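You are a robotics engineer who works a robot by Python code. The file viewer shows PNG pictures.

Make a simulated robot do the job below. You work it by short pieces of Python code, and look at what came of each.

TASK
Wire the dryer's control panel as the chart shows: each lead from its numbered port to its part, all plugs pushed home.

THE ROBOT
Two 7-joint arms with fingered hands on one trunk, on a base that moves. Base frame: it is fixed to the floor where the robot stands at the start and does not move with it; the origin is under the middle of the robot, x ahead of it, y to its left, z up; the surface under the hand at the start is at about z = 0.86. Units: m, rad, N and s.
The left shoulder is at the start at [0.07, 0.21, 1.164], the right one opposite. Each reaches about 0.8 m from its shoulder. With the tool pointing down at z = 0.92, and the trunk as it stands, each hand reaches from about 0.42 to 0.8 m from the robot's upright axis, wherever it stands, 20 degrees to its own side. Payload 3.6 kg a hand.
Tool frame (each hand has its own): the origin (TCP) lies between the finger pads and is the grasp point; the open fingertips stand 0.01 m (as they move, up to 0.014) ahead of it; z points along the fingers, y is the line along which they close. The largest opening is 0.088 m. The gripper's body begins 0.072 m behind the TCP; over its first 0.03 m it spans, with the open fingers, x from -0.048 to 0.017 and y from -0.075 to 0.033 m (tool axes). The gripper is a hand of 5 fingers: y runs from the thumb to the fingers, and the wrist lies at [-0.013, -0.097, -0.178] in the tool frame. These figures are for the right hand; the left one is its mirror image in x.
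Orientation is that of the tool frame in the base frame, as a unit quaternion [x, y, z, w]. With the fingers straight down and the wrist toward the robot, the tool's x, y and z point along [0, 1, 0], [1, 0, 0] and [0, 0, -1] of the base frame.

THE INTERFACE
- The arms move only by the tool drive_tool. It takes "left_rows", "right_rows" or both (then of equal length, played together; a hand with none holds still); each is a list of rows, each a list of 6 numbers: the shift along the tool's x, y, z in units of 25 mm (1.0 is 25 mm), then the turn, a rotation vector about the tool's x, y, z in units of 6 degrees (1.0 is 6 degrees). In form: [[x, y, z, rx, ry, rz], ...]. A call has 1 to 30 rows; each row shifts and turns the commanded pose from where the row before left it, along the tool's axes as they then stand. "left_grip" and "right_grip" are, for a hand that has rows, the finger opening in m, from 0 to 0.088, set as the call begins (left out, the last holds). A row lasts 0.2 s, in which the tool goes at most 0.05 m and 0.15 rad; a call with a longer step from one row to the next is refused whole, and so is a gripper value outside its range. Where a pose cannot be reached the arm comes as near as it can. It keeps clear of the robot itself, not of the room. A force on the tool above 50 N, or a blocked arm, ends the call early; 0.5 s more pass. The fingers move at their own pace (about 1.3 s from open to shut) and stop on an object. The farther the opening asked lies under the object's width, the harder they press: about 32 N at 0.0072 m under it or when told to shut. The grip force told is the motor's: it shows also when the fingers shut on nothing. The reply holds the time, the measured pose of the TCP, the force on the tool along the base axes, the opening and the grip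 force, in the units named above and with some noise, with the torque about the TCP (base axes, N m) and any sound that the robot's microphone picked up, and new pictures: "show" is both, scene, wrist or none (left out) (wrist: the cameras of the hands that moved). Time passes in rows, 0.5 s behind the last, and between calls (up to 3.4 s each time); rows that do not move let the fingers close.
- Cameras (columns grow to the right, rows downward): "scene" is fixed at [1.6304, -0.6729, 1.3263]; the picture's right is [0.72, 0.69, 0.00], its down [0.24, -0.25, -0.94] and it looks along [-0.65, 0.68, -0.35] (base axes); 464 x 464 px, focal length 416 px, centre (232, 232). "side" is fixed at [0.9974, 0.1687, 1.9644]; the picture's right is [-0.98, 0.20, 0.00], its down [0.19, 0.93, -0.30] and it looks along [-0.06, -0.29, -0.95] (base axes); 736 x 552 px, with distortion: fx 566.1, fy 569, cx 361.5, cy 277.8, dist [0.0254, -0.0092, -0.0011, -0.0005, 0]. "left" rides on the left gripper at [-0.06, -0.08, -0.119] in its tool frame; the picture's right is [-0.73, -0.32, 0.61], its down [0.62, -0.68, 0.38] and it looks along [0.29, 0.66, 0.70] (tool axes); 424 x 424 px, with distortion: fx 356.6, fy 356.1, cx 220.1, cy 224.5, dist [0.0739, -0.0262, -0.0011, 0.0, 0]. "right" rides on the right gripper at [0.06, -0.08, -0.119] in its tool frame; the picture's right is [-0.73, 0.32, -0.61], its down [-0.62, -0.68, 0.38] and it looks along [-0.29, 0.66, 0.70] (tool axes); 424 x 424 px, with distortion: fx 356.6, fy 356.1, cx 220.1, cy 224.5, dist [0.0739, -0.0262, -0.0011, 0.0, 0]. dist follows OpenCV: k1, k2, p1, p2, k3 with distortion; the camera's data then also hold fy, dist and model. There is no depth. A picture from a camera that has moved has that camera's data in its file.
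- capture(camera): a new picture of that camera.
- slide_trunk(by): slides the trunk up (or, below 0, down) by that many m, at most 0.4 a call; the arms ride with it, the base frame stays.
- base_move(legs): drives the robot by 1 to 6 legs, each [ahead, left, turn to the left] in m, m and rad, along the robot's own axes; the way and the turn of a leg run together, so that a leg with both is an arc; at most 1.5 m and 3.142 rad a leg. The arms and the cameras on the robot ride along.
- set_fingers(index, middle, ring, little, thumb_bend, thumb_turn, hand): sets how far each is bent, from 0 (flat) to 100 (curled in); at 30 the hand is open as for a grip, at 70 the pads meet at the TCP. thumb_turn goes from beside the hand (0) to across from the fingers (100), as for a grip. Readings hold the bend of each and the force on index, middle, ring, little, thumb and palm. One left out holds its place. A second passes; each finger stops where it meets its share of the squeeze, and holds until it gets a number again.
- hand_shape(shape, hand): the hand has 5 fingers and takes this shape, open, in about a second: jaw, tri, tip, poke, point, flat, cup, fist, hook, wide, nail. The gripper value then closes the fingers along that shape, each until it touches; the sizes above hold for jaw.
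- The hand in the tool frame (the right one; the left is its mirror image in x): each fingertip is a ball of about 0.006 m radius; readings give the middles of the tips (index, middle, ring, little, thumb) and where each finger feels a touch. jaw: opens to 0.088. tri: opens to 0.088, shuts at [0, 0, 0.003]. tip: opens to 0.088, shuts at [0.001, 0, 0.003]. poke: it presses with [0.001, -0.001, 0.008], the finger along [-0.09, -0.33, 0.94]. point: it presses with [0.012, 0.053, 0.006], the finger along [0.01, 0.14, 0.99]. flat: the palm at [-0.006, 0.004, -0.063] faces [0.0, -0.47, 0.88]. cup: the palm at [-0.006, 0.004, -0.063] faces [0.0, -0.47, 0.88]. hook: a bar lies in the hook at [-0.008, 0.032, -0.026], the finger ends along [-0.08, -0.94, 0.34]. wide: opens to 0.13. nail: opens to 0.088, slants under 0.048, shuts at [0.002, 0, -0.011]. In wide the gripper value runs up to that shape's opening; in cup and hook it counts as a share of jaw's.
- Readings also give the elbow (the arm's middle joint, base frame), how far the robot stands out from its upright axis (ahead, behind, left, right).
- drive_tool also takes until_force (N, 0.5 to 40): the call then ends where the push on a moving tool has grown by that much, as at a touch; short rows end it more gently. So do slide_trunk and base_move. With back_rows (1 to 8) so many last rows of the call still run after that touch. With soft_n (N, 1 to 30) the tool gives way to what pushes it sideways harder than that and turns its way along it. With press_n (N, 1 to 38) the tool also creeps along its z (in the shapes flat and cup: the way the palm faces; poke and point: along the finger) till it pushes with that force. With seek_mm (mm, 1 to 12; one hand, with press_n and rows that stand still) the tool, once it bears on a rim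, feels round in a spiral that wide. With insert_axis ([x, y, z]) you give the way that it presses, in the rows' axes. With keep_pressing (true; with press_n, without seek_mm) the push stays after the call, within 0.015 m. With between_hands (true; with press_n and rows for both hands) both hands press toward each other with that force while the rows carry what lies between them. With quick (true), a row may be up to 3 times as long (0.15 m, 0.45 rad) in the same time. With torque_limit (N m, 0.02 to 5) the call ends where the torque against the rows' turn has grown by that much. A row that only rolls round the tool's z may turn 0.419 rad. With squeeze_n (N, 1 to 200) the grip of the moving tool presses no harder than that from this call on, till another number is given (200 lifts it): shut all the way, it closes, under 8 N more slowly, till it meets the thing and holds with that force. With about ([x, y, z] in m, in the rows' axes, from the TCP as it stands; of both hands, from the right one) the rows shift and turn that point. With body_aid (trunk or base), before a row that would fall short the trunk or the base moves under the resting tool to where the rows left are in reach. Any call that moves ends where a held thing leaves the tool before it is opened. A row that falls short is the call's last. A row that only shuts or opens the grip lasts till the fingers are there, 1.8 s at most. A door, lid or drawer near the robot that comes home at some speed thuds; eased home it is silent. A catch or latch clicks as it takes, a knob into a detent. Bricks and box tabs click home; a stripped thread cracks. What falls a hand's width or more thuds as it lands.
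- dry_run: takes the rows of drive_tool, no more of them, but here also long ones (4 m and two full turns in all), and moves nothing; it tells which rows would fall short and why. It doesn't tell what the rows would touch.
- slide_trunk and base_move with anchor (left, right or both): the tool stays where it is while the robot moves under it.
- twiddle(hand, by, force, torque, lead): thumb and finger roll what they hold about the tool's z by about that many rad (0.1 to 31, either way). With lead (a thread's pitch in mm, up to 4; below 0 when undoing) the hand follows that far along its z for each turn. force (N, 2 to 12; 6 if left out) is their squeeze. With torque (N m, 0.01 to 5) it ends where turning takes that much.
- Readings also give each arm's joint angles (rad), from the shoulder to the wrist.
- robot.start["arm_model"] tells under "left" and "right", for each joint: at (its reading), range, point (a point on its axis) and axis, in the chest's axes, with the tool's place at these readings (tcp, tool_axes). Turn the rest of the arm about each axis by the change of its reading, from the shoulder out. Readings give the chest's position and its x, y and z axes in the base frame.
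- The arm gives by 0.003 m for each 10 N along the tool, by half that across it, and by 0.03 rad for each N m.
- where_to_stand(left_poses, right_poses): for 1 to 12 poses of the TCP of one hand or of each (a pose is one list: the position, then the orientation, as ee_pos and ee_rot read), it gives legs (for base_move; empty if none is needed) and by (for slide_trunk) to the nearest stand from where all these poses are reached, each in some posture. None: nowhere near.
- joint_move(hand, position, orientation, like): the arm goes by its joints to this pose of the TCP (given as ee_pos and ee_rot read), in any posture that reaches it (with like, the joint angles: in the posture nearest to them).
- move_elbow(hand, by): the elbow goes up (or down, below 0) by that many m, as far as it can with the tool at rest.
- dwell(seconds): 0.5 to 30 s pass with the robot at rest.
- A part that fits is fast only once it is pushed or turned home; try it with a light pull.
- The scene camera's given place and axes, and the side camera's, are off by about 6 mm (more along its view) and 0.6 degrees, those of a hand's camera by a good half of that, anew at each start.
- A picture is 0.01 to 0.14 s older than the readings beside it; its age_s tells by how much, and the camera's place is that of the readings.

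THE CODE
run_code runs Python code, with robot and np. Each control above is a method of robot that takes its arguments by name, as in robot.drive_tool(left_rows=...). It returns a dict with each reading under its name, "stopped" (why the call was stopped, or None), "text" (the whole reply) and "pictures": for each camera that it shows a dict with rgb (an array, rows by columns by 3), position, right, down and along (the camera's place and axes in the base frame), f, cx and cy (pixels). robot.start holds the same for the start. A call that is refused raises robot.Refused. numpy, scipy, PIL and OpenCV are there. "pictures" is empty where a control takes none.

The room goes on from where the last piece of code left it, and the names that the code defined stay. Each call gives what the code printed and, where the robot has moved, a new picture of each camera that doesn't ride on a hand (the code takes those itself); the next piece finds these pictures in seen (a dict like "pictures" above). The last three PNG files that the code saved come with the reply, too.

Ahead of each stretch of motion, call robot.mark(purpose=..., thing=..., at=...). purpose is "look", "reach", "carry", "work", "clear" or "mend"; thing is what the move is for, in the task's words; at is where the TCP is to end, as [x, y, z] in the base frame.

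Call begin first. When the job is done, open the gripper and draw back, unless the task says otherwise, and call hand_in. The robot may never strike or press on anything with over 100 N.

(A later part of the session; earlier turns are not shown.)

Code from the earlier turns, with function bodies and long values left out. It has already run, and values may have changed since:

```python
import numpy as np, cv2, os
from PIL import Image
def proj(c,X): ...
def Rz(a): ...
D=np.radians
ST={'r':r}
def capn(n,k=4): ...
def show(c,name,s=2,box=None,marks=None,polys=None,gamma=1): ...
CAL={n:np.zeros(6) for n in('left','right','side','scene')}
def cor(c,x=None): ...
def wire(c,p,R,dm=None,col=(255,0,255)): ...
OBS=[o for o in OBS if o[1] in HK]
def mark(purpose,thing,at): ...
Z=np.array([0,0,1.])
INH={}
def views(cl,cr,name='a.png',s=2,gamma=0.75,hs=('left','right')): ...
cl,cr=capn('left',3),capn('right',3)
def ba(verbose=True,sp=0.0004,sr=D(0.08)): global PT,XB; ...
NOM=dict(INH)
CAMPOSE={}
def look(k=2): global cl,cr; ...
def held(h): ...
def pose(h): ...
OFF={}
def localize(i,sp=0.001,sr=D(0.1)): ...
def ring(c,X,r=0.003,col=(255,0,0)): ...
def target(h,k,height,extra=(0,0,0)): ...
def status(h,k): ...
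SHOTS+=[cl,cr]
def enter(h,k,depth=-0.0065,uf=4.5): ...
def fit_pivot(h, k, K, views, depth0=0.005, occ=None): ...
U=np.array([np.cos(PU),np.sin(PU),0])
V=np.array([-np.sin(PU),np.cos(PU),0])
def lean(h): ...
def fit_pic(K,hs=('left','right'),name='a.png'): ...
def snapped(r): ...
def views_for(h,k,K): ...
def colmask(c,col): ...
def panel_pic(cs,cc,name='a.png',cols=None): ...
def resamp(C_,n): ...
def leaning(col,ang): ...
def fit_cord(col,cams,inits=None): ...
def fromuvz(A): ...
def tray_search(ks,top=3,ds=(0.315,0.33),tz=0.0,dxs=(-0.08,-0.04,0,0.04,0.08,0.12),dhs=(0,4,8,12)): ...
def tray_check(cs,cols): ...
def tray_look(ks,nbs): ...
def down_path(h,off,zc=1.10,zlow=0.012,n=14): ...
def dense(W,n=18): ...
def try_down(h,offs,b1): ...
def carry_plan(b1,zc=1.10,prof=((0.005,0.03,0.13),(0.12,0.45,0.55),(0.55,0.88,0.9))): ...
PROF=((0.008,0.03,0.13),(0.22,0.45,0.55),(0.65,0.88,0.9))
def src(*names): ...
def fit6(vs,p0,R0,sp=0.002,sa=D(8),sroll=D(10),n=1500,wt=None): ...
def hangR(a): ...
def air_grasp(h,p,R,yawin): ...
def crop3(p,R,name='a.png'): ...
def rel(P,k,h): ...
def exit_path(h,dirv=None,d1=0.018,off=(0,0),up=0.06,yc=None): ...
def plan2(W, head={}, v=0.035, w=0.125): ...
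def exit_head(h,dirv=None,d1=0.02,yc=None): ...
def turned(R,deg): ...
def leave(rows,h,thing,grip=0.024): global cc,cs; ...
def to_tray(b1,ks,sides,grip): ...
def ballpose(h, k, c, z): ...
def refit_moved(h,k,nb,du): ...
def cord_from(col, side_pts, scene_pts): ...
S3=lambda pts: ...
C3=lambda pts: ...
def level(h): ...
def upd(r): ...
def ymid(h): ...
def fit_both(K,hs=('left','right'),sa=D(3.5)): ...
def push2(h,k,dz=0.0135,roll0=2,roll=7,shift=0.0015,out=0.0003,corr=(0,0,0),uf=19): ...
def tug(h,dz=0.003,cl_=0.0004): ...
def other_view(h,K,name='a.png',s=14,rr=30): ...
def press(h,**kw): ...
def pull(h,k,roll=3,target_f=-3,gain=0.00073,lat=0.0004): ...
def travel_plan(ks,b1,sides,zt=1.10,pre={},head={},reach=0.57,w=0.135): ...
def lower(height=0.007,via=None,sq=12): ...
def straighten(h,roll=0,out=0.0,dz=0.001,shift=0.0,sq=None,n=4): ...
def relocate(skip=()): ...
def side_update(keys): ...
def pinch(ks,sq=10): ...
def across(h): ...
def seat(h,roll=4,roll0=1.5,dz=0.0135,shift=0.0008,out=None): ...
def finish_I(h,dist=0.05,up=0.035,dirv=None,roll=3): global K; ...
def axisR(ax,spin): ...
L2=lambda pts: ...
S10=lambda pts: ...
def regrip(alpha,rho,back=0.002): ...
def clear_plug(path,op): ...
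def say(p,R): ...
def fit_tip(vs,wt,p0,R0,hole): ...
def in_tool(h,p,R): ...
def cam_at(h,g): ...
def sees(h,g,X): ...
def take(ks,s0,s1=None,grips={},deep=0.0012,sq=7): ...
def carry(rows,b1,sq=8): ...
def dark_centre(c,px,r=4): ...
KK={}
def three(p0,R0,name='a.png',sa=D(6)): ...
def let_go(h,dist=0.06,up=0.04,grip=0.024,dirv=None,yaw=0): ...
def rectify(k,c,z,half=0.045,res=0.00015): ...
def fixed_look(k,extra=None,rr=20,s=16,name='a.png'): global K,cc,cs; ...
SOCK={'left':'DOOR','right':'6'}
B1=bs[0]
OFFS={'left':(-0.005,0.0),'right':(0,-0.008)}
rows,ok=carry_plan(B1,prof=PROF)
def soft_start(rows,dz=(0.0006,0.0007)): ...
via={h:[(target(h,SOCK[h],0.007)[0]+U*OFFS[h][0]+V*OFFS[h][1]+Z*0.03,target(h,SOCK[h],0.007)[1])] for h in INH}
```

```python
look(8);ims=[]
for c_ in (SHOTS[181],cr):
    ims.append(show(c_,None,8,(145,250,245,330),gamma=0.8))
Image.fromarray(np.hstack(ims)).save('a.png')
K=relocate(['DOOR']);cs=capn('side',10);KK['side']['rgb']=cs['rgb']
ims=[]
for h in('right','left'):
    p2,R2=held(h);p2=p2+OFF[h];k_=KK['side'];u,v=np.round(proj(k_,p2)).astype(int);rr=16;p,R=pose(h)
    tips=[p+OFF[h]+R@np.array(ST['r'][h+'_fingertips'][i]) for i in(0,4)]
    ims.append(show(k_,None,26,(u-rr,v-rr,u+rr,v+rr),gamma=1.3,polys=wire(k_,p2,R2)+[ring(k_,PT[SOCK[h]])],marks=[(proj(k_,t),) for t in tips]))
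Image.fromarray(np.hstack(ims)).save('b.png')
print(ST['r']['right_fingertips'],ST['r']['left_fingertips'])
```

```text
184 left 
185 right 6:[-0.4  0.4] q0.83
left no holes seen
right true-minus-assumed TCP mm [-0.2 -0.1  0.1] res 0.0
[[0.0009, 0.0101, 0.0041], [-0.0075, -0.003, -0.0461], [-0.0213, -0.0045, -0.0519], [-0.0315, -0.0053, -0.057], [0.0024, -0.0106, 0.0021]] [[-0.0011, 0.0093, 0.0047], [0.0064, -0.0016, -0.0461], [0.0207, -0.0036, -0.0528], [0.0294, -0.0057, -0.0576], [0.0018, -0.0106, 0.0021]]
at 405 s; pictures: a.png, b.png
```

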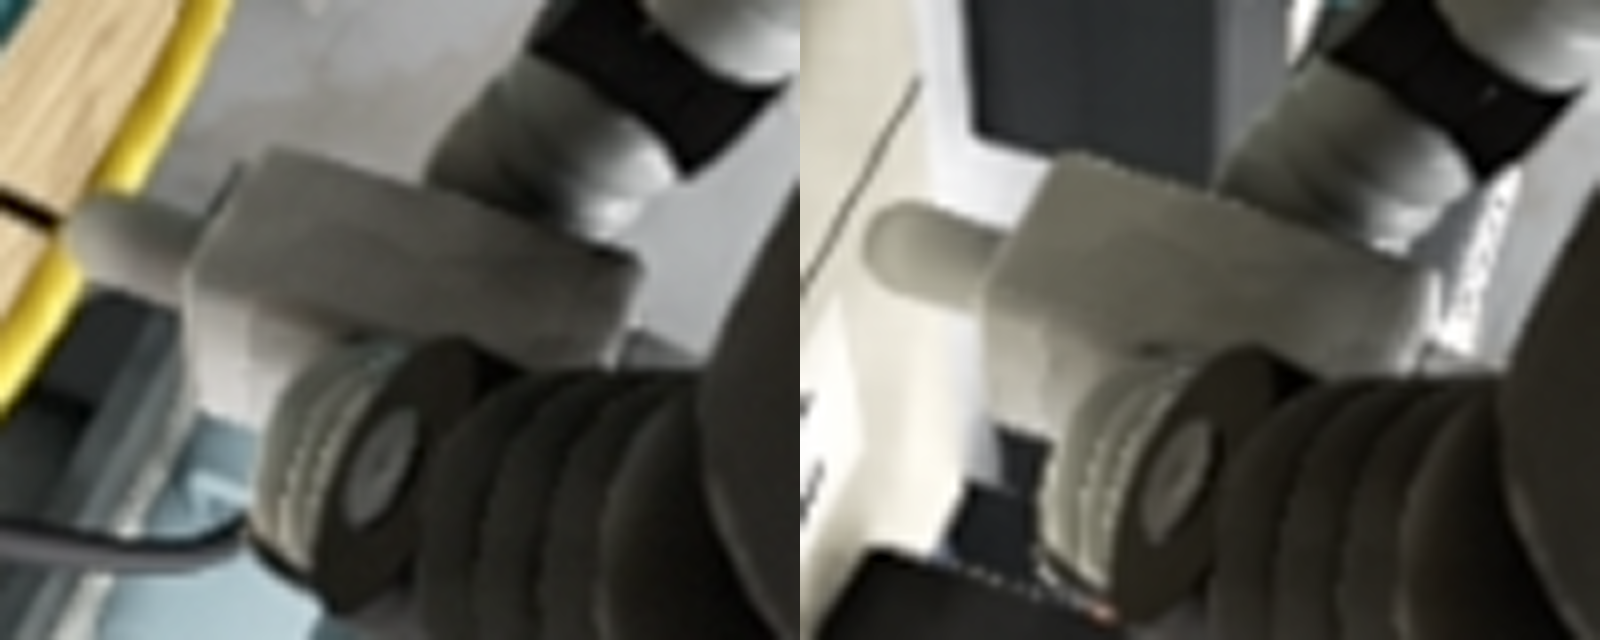

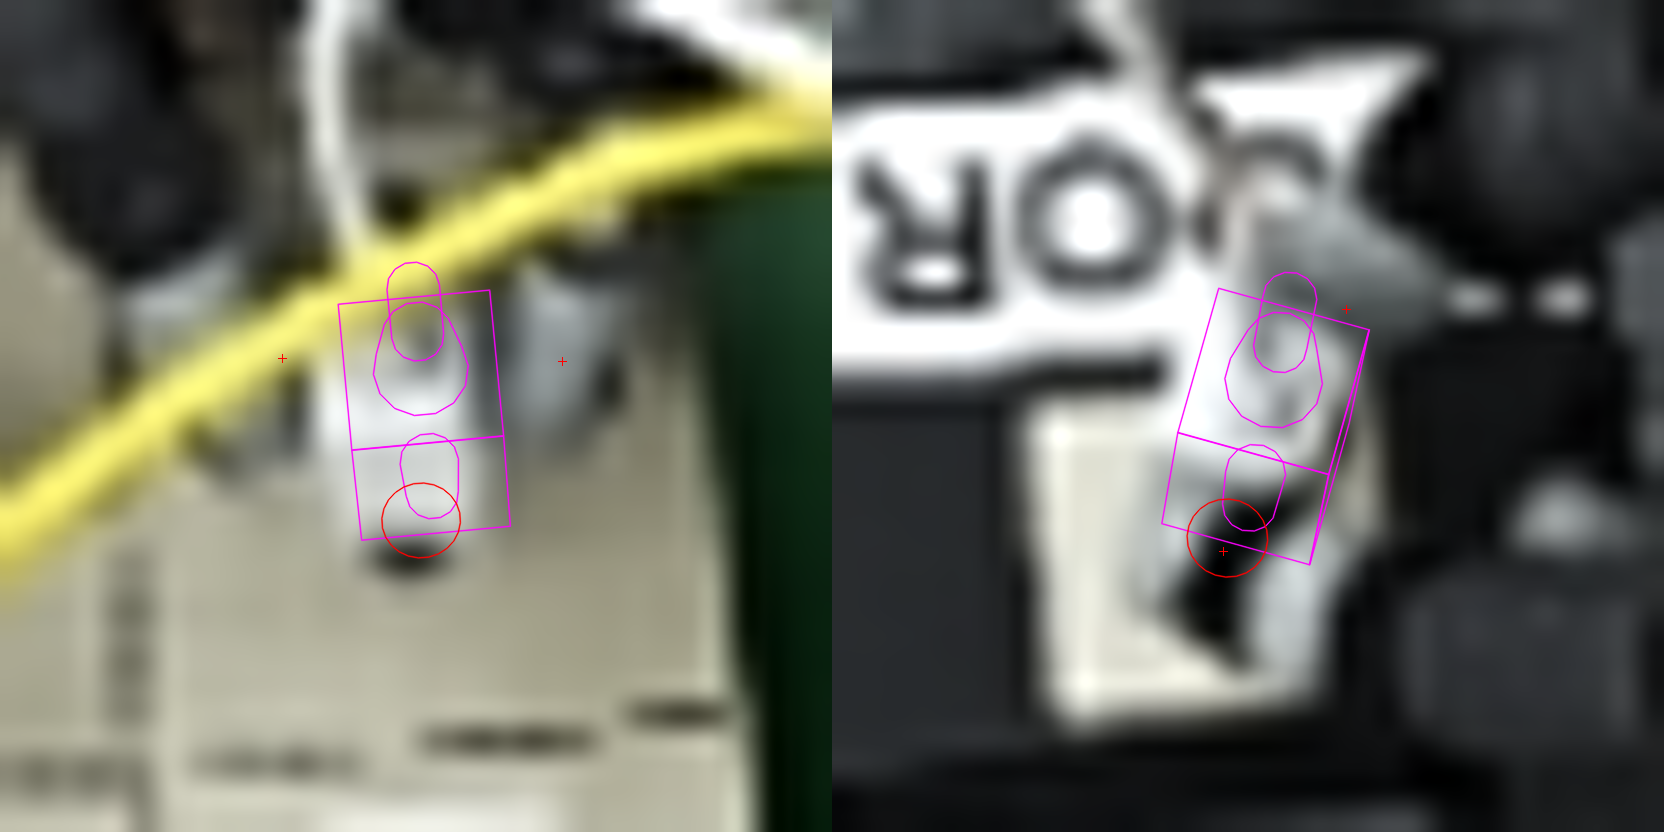

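```python
h='right';k='6';(pa,Ra),(pb,Rb)=NOM[h],INH[h];INH[h]=((pa+pb)/2,cv2.Rodrigues(cv2.Rodrigues(Rb@Ra.T)[0]*0.5)[0]@Ra);NOM[h]=INH[h];status(h,k)
mark('work','white lead',target(h,k,-0.009)[0])
r=enter(h,k,depth=-0.0055);print(r['right_fingertips'][0],r['right_fingertips'][4])
look(6);K=relocate(['6','DOOR']);p2,R2=fit_pivot(h,k,K,[h],depth0=0.0035);p,R=pose(h)
print('tips in plug frame',[np.round(R2.T@(p+OFF[h]+R@np.array(ST['r'][h+'_fingertips'][i])-p2)*1000,1) for i in(0,4)],rel(pose(h),k,h))
cs=capn('side',10);KK['side']['rgb']=cs['rgb'];k_=KK['side'];u,v=np.round(proj(k_,p2)).astype(int);rr=16
Image.fromarray(show(k_,None,26,(u-rr,v-rr,u+rr,v+rr),gamma=1.3,polys=wire(k_,p2,R2)+[ring(k_,PT[k])])).save('b.png')
```

```text
right 6 tip-hole mm [-1.   0.2  7.9] axis [ 0.003 -0.026 -1.   ]
t 406.9 stopped: None | base [ 0.89  -0.706  1.332] -0.0
  right F [-0.7, -0.7, 3.1] T [0.02, -0.02, 0.03] open 0.008 grip 7.9 ff [6.8, 0.1, 0.0, 0.1, 6.6, 0.1] q [ 1.32  0.58 -1.75  2.02  0.18 -0.62  0.1 ]
   > left_touch: [[-0.002, 0.0047, 0.0041], -, -, -, [0.0002, -0.0072, 0.0032]]
   > right_touch: [[0.0003, 0.0064, 0.0032], -, -, -, [0.0, -0.006, 0.0033]]
right 6 tip-hole mm [-0.1  1.  -4.7] axis [-0.003  0.005 -1.   ]
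[0.0009, 0.0084, 0.0028] [-0.0001, -0.0105, 0.0024]
186 left 
187 right 
left no holes seen
right no holes seen
lean to index -0.8 deg, toward wrist -0.2 deg, depth 2.0 mm, spin 2, score 311
tips in plug frame [array([-0.6, -9.9,  1.2]), array([-1.3,  9. ,  1.7])] y 0.5 l 3.1 z 21.1 roll 1.8 pitch 55.0
at 407 s; pictures: scene, side, a.png, b.png
```

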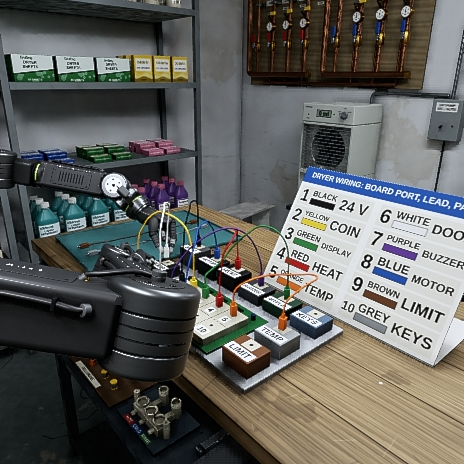

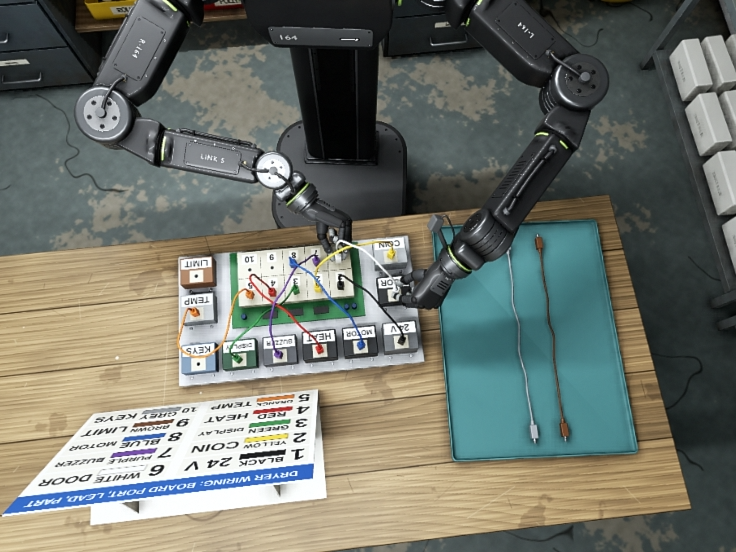

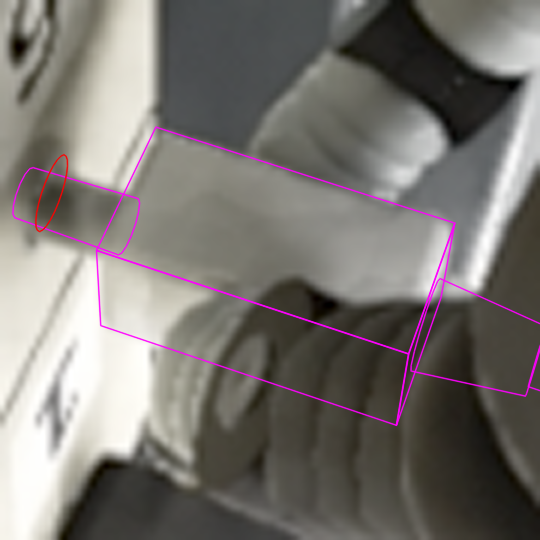

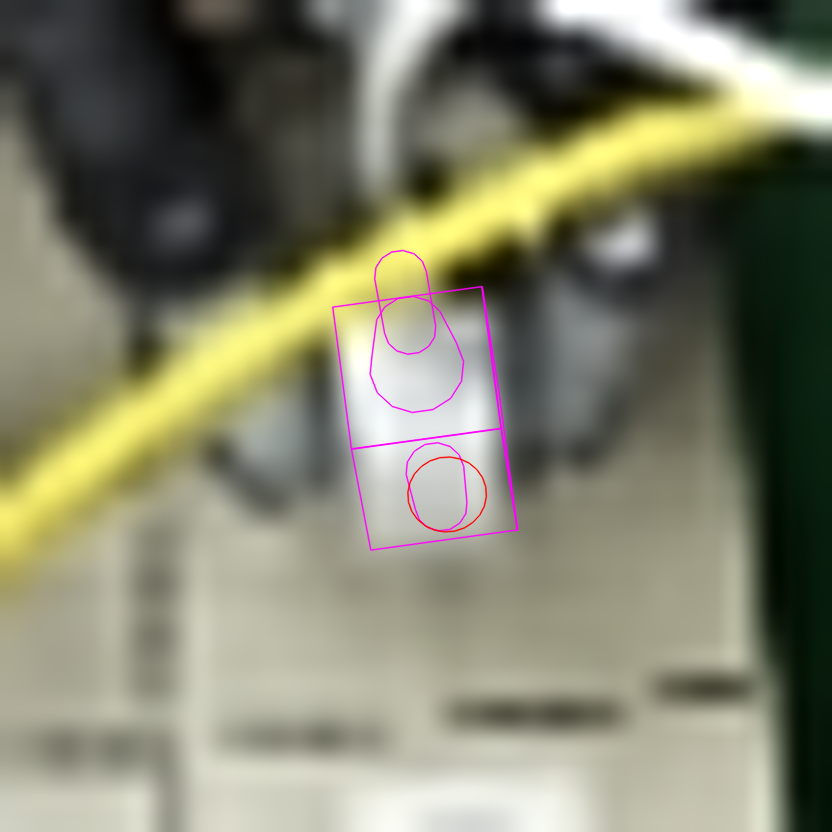

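```python
p,R=CAMPOSE[h];INH[h]=(R.T@(p2-OFF[h]-p),R.T@R2);NOM[h]=INH[h];SQ=20
s=press(h,dz=0.0138,roll0=1.5,roll=4.0,shift=0.0008,corr=(0,-0.0005,0),out=-0.0013)
```

```text
t 410.0 stopped: None | base [ 0.89  -0.708  1.333] 0.001
  right F [-2.9, -1.8, 13.6] T [0.03, 0.02, 0.02] open 0.0073 grip 19.4 ff [21.3, 0.1, 0.0, 0.1, 18.8, 0.1] q [ 1.2   0.62 -1.68  1.98  0.07 -0.52  0.15]
   > left_touch: [[-0.0015, 0.0046, 0.0036], -, -, -, [-0.0003, -0.0067, 0.0035]]
   > right_touch: [[-0.0003, 0.0076, 0.0032], -, -, -, [-0.0018, -0.0046, 0.0018]]
   > heard: snap
tips [0.0009, 0.0084, 0.0028] [-0.0008, -0.0097, 0.0017] y -0.9 l 3.8 z 11.8 roll 7.1 pitch 55.6
188 left 
189 right 
left no holes seen
right no holes seen
lean to index -0.5 deg, toward wrist -5.1 deg, depth 9.6 mm, spin -6, score 219
snap True
at 410 s; pictures: scene, side, a.png
```

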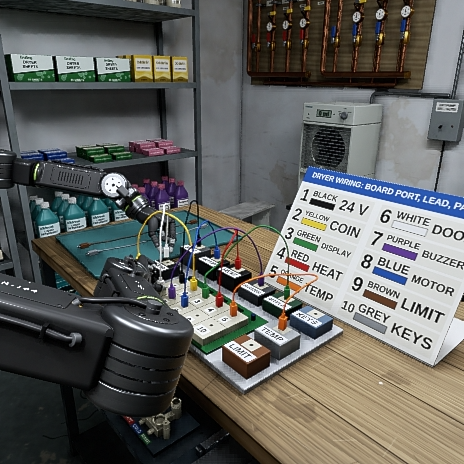

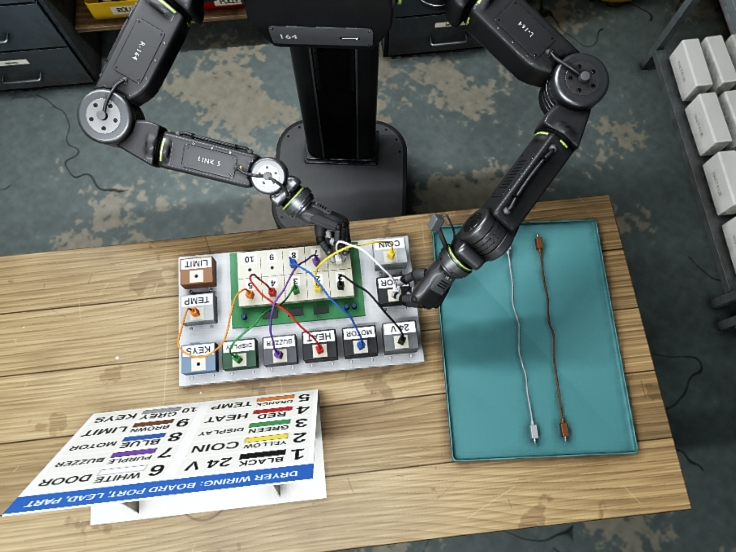

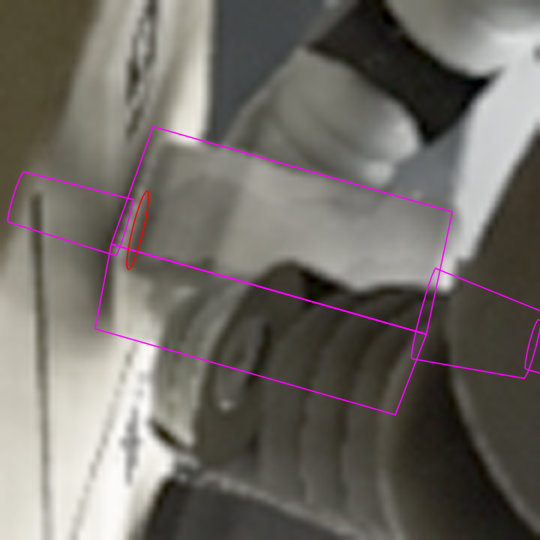

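```python
fz=pull('right','6',roll=3.5,gain=0.00066);print(fz)
if fz>-1.8: r=tug('right',dz=0.0025);fz=r['right_wrist_force'][2];print(fz)
p,R=pose('right');l=lean('right');X=[PT['DOOR'],PT['DOOR']+Z*0.012,PT['DOOR']+Z*0.03]
for dist,up in[(0.04,0.04),(0.04,0.06),(0.05,0.05),(0.06,0.04)]:
  for yw in(0,-10,10):print(dist,up,yw,sees('right',(p+l*dist+Z*up,Rz(D(yw))@R),X))
```

```text
t 411.5 stopped: None | base [ 0.89  -0.705  1.332] 0.0
  right F [-0.9, 0.0, -1.3] T [-0.04, -0.11, 0.05] open 0.007 grip 19.7 ff [17.4, 0.0, 0.0, 0.0, 17.2, 0.0] q [ 1.28  0.6  -1.73  2.    0.15 -0.59  0.11]
   > left_touch: [[-0.0009, 0.0052, 0.0037], -, -, -, [0.0002, -0.007, 0.0027]]
   > right_touch: [[0.0006, 0.0056, 0.0031], -, -, -, [0.0038, -0.0052, 0.0017]]
tips [0.0009, 0.0084, 0.0028] [0.004, -0.0097, 0.0021] y -0.6 l 3.1 z 15.1 roll 3.6 pitch 54.9
190 left 
191 right 
left no holes seen
right no holes seen
lean to index -1.7 deg, toward wrist -5.2 deg, depth 10.7 mm, spin -3, score 219
-1.3
t 412.0 stopped: None | base [ 0.89  -0.705  1.332] 0.0
  right F [0.1, -1.2, -4.6] T [-0.04, -0.08, -0.02] open 0.0067 grip 20.4 ff [16.6, 0.1, 0.1, 0.1, 17.7, 0.0] q [ 1.28  0.6  -1.73  2.01  0.15 -0.59  0.11]
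   > left_touch: [[-0.0007, 0.0046, 0.0039], -, -, -, [0.0005, -0.0073, 0.0028]]
   > right_touch: [[0.001, 0.0054, 0.0026], -, -, -, [0.0053, -0.0059, 0.0023]]
-4.6
0.04 0.04 0 ([True, True, False], [180, 252], [-0.001, -0.179, 0.968])
0.04 0.04 -10 ([True, True, True], [187, 222], [-0.026, -0.192, 0.968])
0.04 0.04 10 ([True, True, False], [171, 283], [0.022, -0.163, 0.968])
0.04 0.06 0 ([True, True, True], [159, 247], [-0.001, -0.179, 0.988])
0.04 0.06 -10 ([True, True, True], [166, 217], [-0.026, -0.192, 0.988])
0.04 0.06 10 ([True, True, True], [150, 277], [0.022, -0.163, 0.988])
0.05 0.05 0 ([True, True, False], [170, 256], [-0.0, -0.189, 0.978])
0.05 0.05 -10 ([True, True, True], [178, 225], [-0.025, -0.202, 0.978])
0.05 0.05 10 ([True, True, False], [160, 287], [0.022, -0.173, 0.978])
0.06 0.04 0 ([True, True, False], [180, 264], [-0.0, -0.199, 0.968])
0.06 0.04 -10 ([True, True, False], [188, 233], [-0.025, -0.212, 0.968])
0.06 0.04 10 ([True, False, False], [170, 296], [0.022, -0.182, 0.968])
at 412 s; pictures: scene, side, a.png
```

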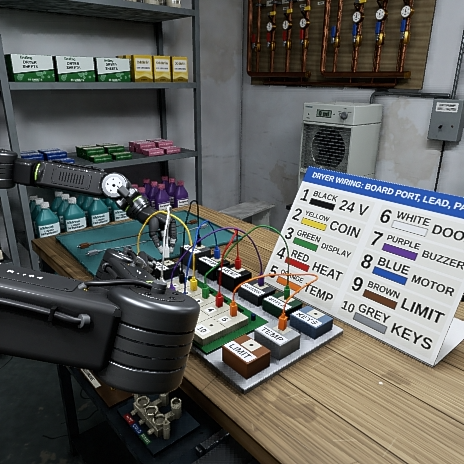

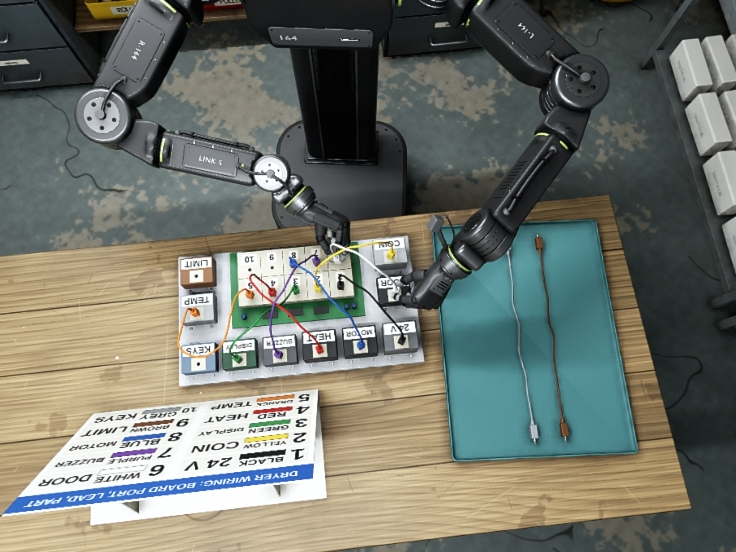

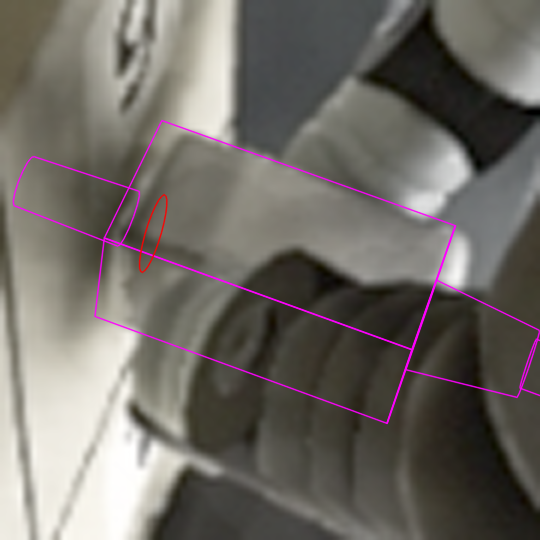

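```python
let_go('right',dist=0.05,up=0.055);look(6)
K=relocate();h='left';print(OFF)
ims=[rectify(K['left'],PT['DOOR'],PT['DOOR'][2]),rectify(K['right'],PT['DOOR'],PT['DOOR'][2])]
cand=[(i,SHOTS[i]['name'],float(np.linalg.norm(SHOTS[i]['position']-PT['DOOR'])),float((SHOTS[i]['position']-PT['DOOR'])[2])) for i,k,_,_ in OBS if k=='DOOR']
i,nm,_,_=sorted(cand,key=lambda t:t[2]**2/t[3])[0];keep=dict(OFF);kref=cor(SHOTS[i],CAL[nm]+localize(i));OFF.update(keep);ims.append(rectify(kref,PT['DOOR'],PT['DOOR'][2]))
Image.fromarray(np.hstack(ims)).save('b.png')
fit_both(K,['left']);status('left','DOOR');across('left');other_view('left',K,name='a.png',s=14,rr=28)
```

```text
t 415.1 stopped: None | base [ 0.89  -0.706  1.332] 0.0
  right F [0.5, 0.6, 0.5] T [0.01, -0.01, -0.01] open 0.0235 grip 0.3 ff [0.0, 0.0, 0.0, 0.0, 0.1, 0.1] q [ 1.37  0.68 -1.69  2.27  0.26 -0.77  0.11]
   > left_touch: [[-0.0006, 0.0046, 0.0035], -, -, -, [0.0004, -0.0069, 0.0031]]
192 left 
193 right DOOR:[1.4 0.6] q0.67
left no holes seen
right true-minus-assumed TCP mm [-0.  -0.3 -1. ] res 0.2
{'left': array([0., 0., 0.]), 'right': array([-0.    , -0.0003, -0.001 ])}
right true-minus-assumed TCP mm [-0.1  1.  -0. ] res 0.1
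2 views left dx mm [ 0.   0.1 -0.6] rot [ 0.7  0.5 -0.8] score 508 mid [-0.2 -1.2  5.4] tip [12.8 -1.5 21. ] tilt 39.6
left DOOR tip-hole mm [-1.  -2.   7.5] axis [-0.019 -0.014 -1.   ]
left tips from plug middle: along [-1.3 -2.5] across [ 0.3 -2.5]
at 415 s; pictures: scene, side, b.png, a.png
```

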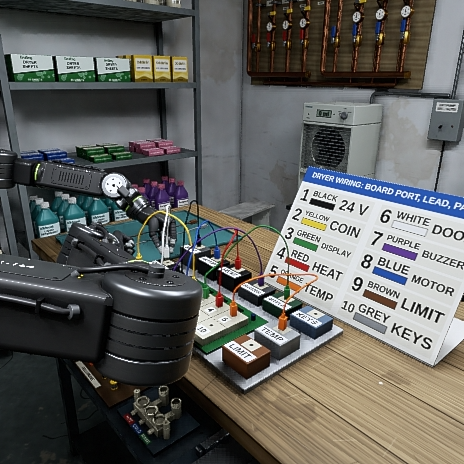

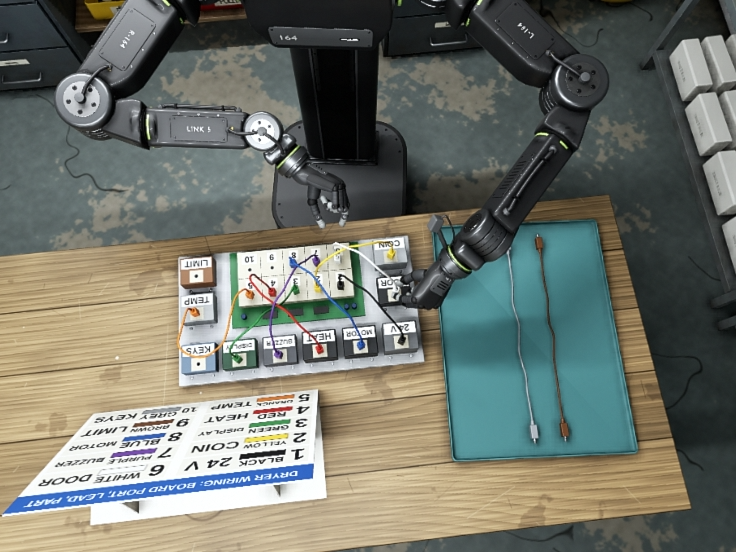

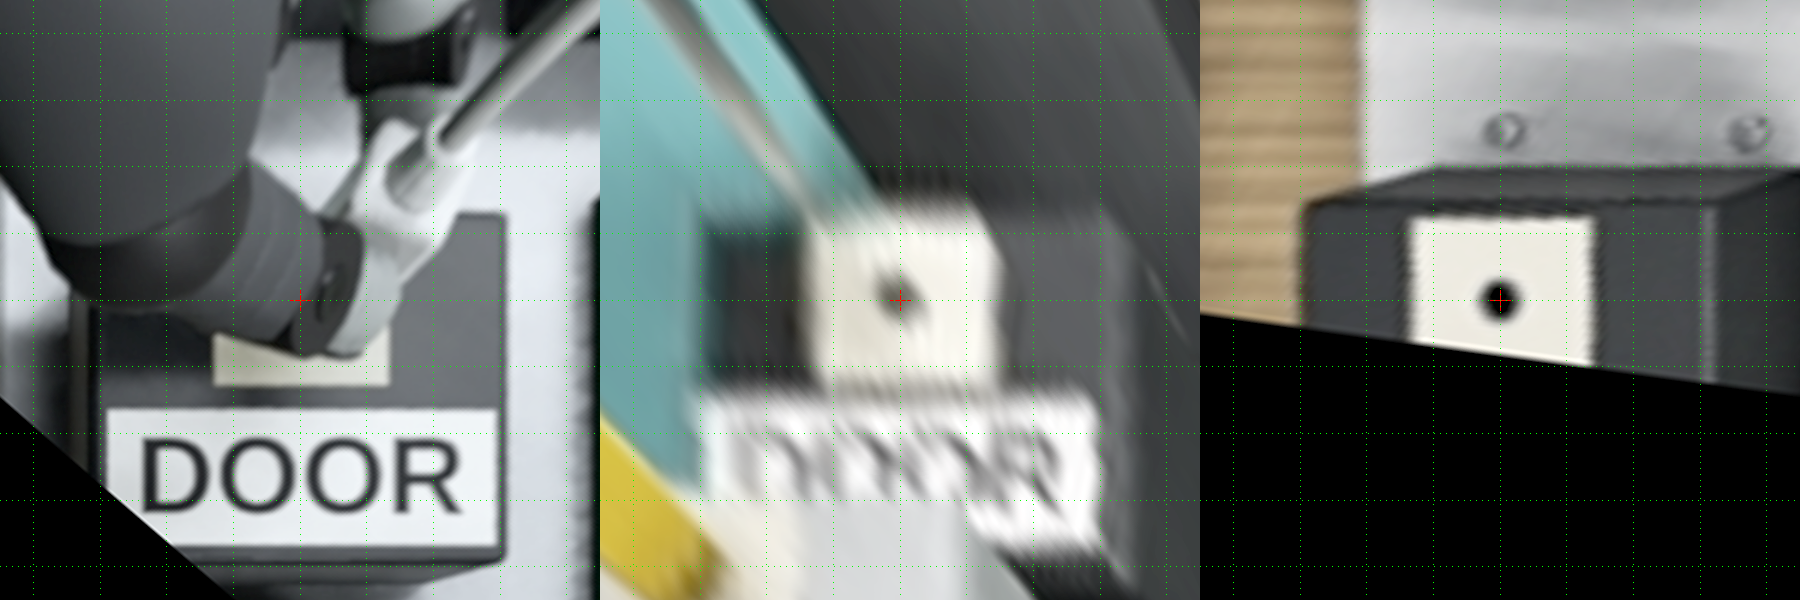

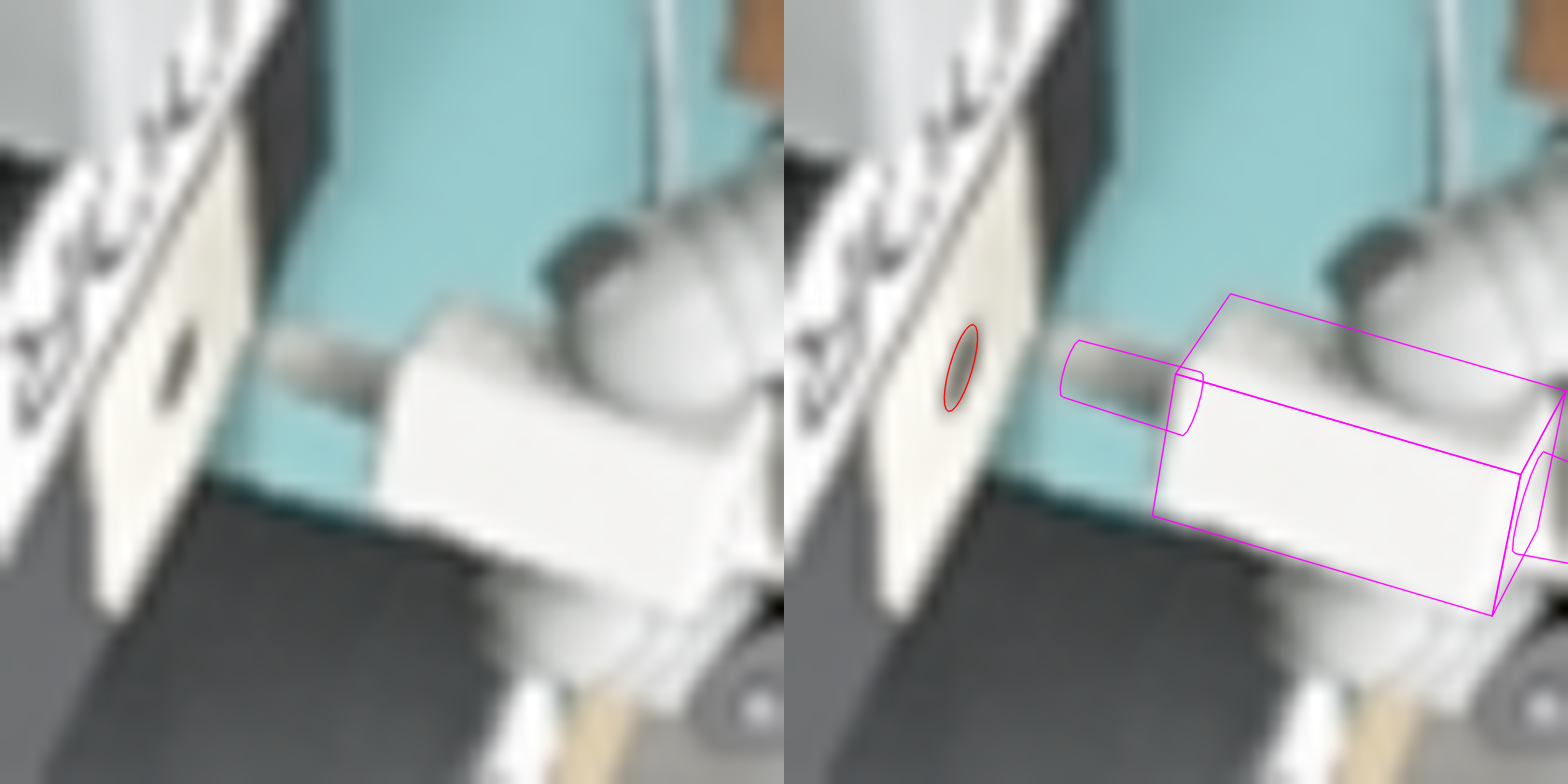

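```python
h='left';k='DOOR';OFF[h]=np.array([-0.0006,0,0.0]);NOM[h]=INH[h]
mark('work','white lead',target(h,k,-0.009)[0])
r=enter(h,k,depth=-0.0055);print(r['left_fingertips'][0],r['left_fingertips'][4])
look(6);K=relocate(['DOOR']);p2,R2=fit_pivot(h,k,K,views_for(h,k,K),depth0=0.0035);p,R=pose(h)
print('tips in plug frame',[np.round(R2.T@(p+OFF[h]+R@np.array(ST['r'][h+'_fingertips'][i])-p2)*1000,1) for i in(0,4)],rel(pose(h),k,h))
other_view('left',K,name='b.png',s=14,rr=28)
```

```text
t 417.2 stopped: stopped in row 6 (left hand): the force on the tool changed by as much as was asked; the commanded pose now lies on the row's line, as far along as the tool got | base [ 0.89  -0.706  1.332] 0.0
  left F [-0.9, -0.7, 1.1] T [-0.01, 0.0, -0.04] open 0.0057 grip 7.8 ff [8.3, 0.0, 0.0, 0.0, 8.6, 0.0] q [ 1.27  0.95 -1.5   1.54  1.93 -0.56  0.26]
   > left_touch: [[-0.0016, 0.0046, 0.0044], -, -, -, [-0.0008, -0.0074, 0.0033]]
   > stopped in row 6 (left hand): the force on the tool changed by as much as was asked; the commanded pose now lies on the row's line, as far along as the tool got
left DOOR tip-hole mm [-2.7  2.6 -3.3] axis [ 0.003  0.004 -1.   ]
[-0.0015, 0.0081, 0.0043] [-0.0013, -0.0104, 0.0023]
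194 left 
195 right 
left no holes seen
right no holes seen
lean to index 2.2 deg, toward wrist 6.3 deg, depth 1.2 mm, spin 5, score 537
tips in plug frame [array([-0.3, -9.5, -0.4]), array([-0.8,  8.8,  2.7])] y 2.3 l 6.7 z 21.0 roll 1.2 pitch 39.7
at 417 s; pictures: scene, side, a.png, b.png
```

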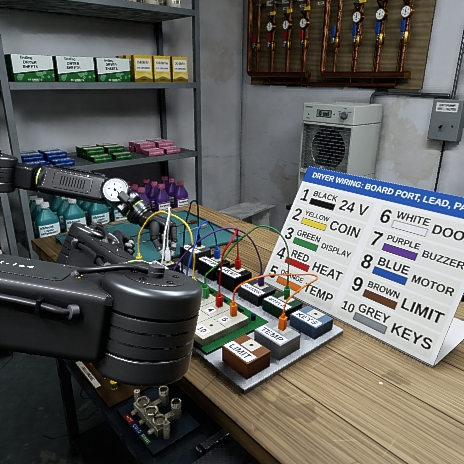

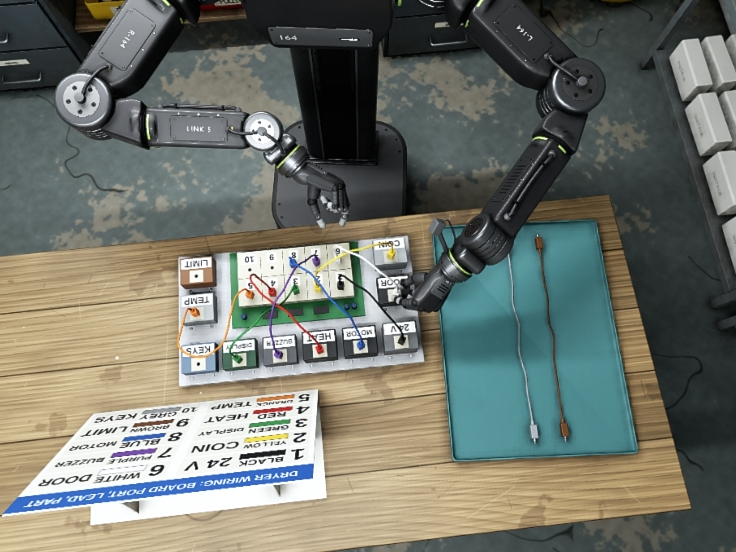

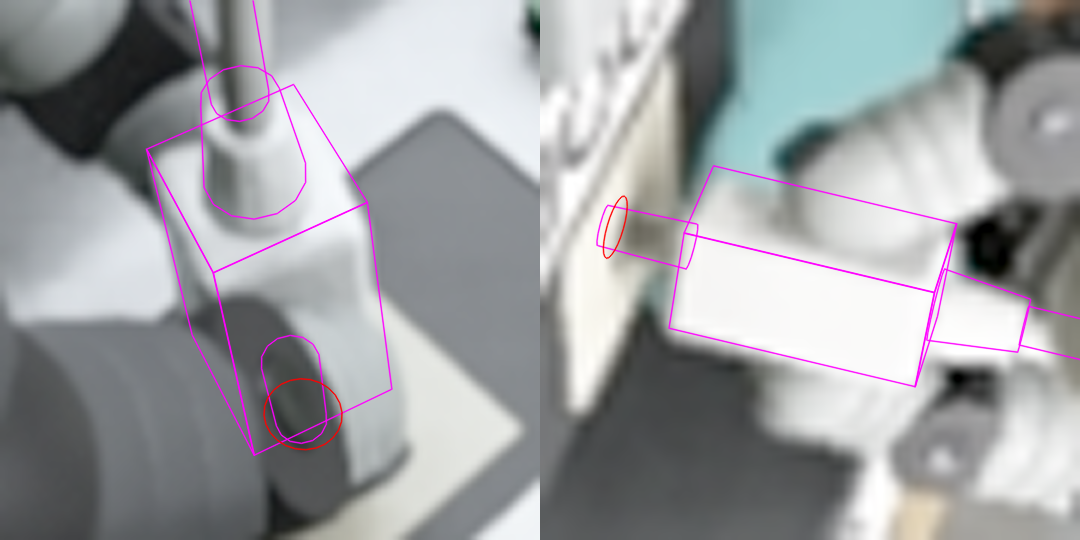

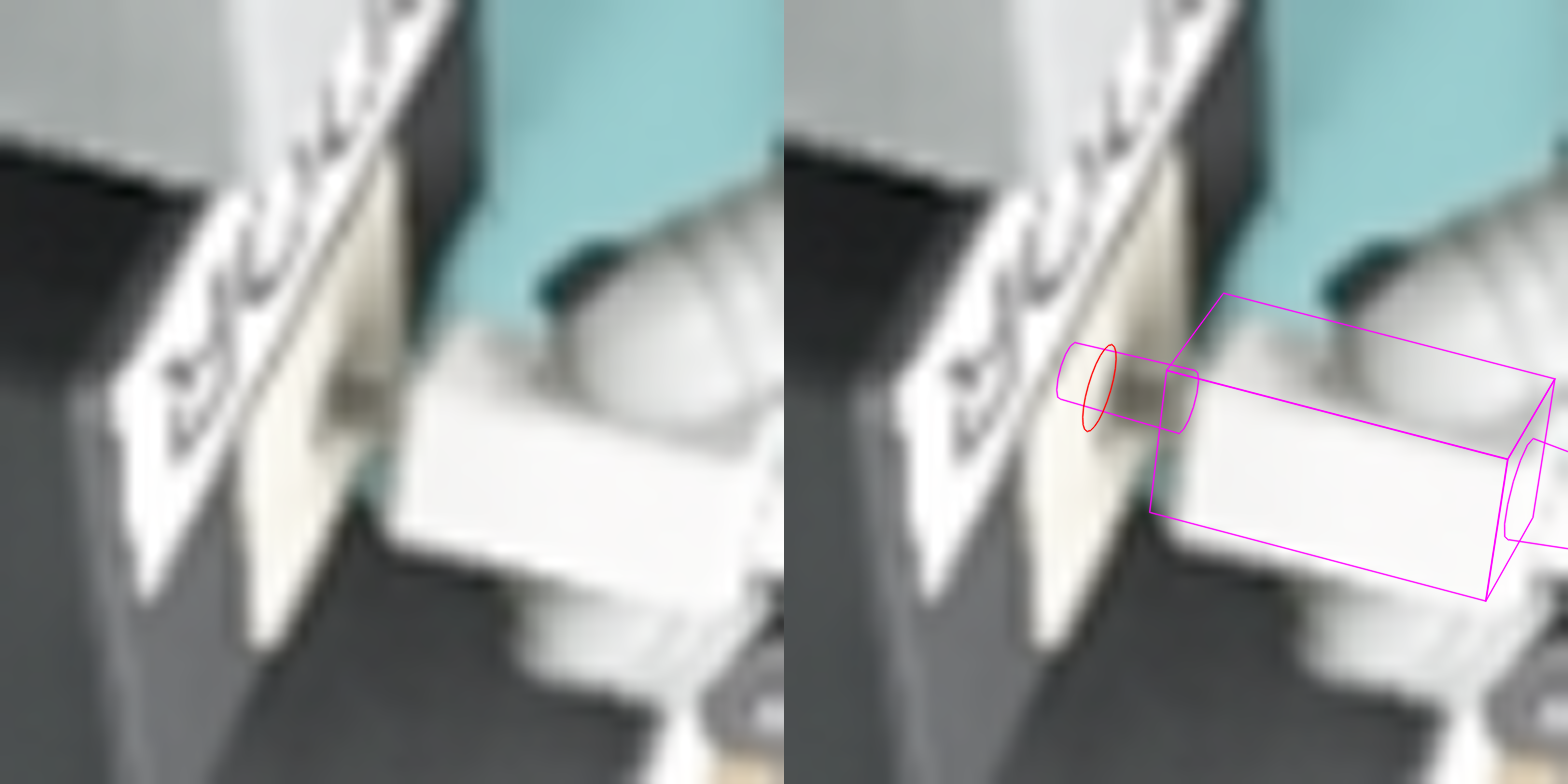

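```python
def label_off(k_,key):
    # offset (u,v) of the part's label in a top view; the label spans u -29.2..29.5, v -15.6..-36.3 mm from the hole
    res=0.00015;im=rectify(k_,PT[key],PT[key][2]).astype(float);g=np.minimum(im[...,0],im[...,2]);g=cv2.medianBlur(g.astype(np.uint8),5).astype(float)
    def edge(prof,c,sg,w=32):
        d=np.gradient(cv2.GaussianBlur(prof[None],(0,0),2)[0])*sg;i=c-w+np.argmax(d[c-w:c+w]);return i
    top=edge(np.median(g[:,200:400],1),404,1,w=14);rt=edge(np.median(g[412:432,:],0),497,-1,w=28);lf=edge(np.median(g[412:432,:],0),107,1,w=28)
    du=((rt-497)+(lf-107))/2*res;dv=-(top-404)*res;print('label edges',lf,rt,top,'offset mm',round(du*1000,1),round(dv*1000,1));return U*du+V*dv
keep=dict(OFF);kr=dict(cor(SHOTS[193],CAL['right']+localize(193)));kr['rgb']=cr['rgb'];OFF.update(keep)
kl=dict(cor(cl));d=label_off(kl,'DOOR');kl['position']=kl['position']-d;OFF['left']=-d;K={'left':kl,'right':kr}
p2,R2=fit_pivot(h,k,K,['left','right'],depth0=0.003);p,R=pose(h)
print('tips in plug frame',[np.round(R2.T@(p+OFF[h]+R@np.array(ST['r'][h+'_fingertips'][i])-p2)*1000,1) for i in(0,4)],rel((p+OFF[h],R),k,h),(p2-PT[k])*1000)
Image.fromarray(rectify(kl,PT['DOOR'],PT['DOOR'][2])).save('b.png')
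```

```text
right true-minus-assumed TCP mm [-0.  -0.3 -1. ] res 0.2
label edges 96 486 404 offset mm -1.6 0.0
lean to index 1.9 deg, toward wrist 3.8 deg, depth 2.1 mm, spin 2, score 602
tips in plug frame [array([ -1. , -10.2,  -0.5]), array([-1.5,  8.2,  1.6])] y 3.0 l 5.1 z 21.0 roll 1.2 pitch 39.7 [-0.7076  1.3224 18.1989]
at 417 s; pictures: a.png, b.png
```

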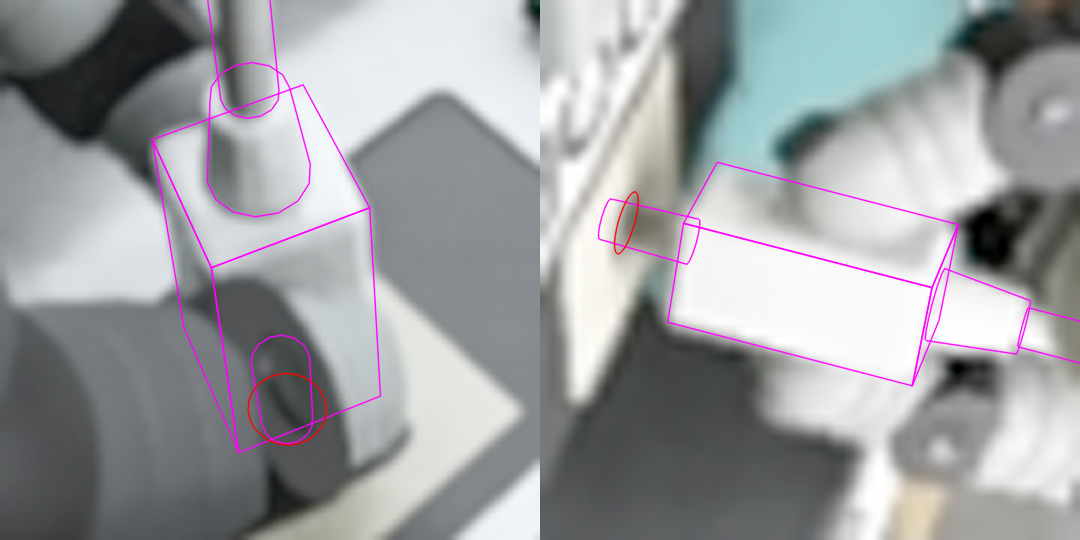

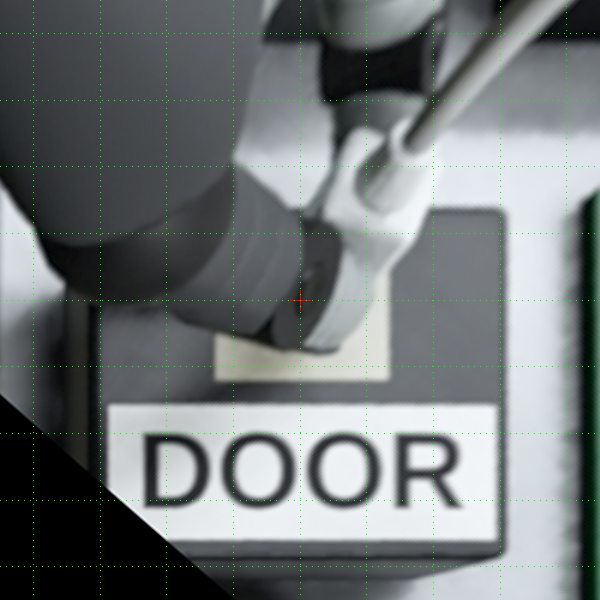

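```python
p,R=CAMPOSE[h];INH[h]=(R.T@(p2-OFF[h]-p),R.T@R2);NOM[h]=INH[h];SQ=18
r=push2(h,k,dz=0.0138,roll0=2,roll=4.5,shift=0.001,corr=np.array([-0.0009,0.0015,0])*0.8,out=0.0002);print(snapped(r))
def refit_L(h,k,kr,depth0=0.0085):
    global K
    look(4);o='right' if h=='left' else 'left';kr=dict(kr);kr['rgb']=(cr if h=='left' else cl)['rgb']
    kl=dict(cor(cl if h=='left' else cr));d=label_off(kl,k);kl['position']=kl['position']-d;OFF[h]=-d;K={h:kl,o:kr};return fit_pivot(h,k,K,[h,o],depth0=depth0)
refit_L(h,k,kr);
```

```text
t 420.1 stopped: None | base [ 0.89  -0.706  1.332] 0.0
  left F [-0.5, 3.7, 12.5] T [-0.01, -0.04, 0.01] open 0.004 grip 17.6 ff [21.6, 0.0, 0.0, 0.1, 18.1, 0.1] q [ 1.19  0.98 -1.47  1.6   1.92 -0.42  0.18]
   > left_touch: [[-0.0013, 0.0059, 0.0044], -, -, -, [-0.002, -0.0049, 0.0018]]
   > heard: snap
tips [-0.0013, 0.009, 0.0042] [-0.0024, -0.0085, 0.0021] y -0.3 l 4.2 z 13.5 roll 7.9 pitch 39.7
True
label edges 103 494 401 offset mm -0.5 0.4
lean to index 1.1 deg, toward wrist -1.3 deg, depth 8.9 mm, spin -3, score 460
at 420 s; pictures: scene, side, a.png
```

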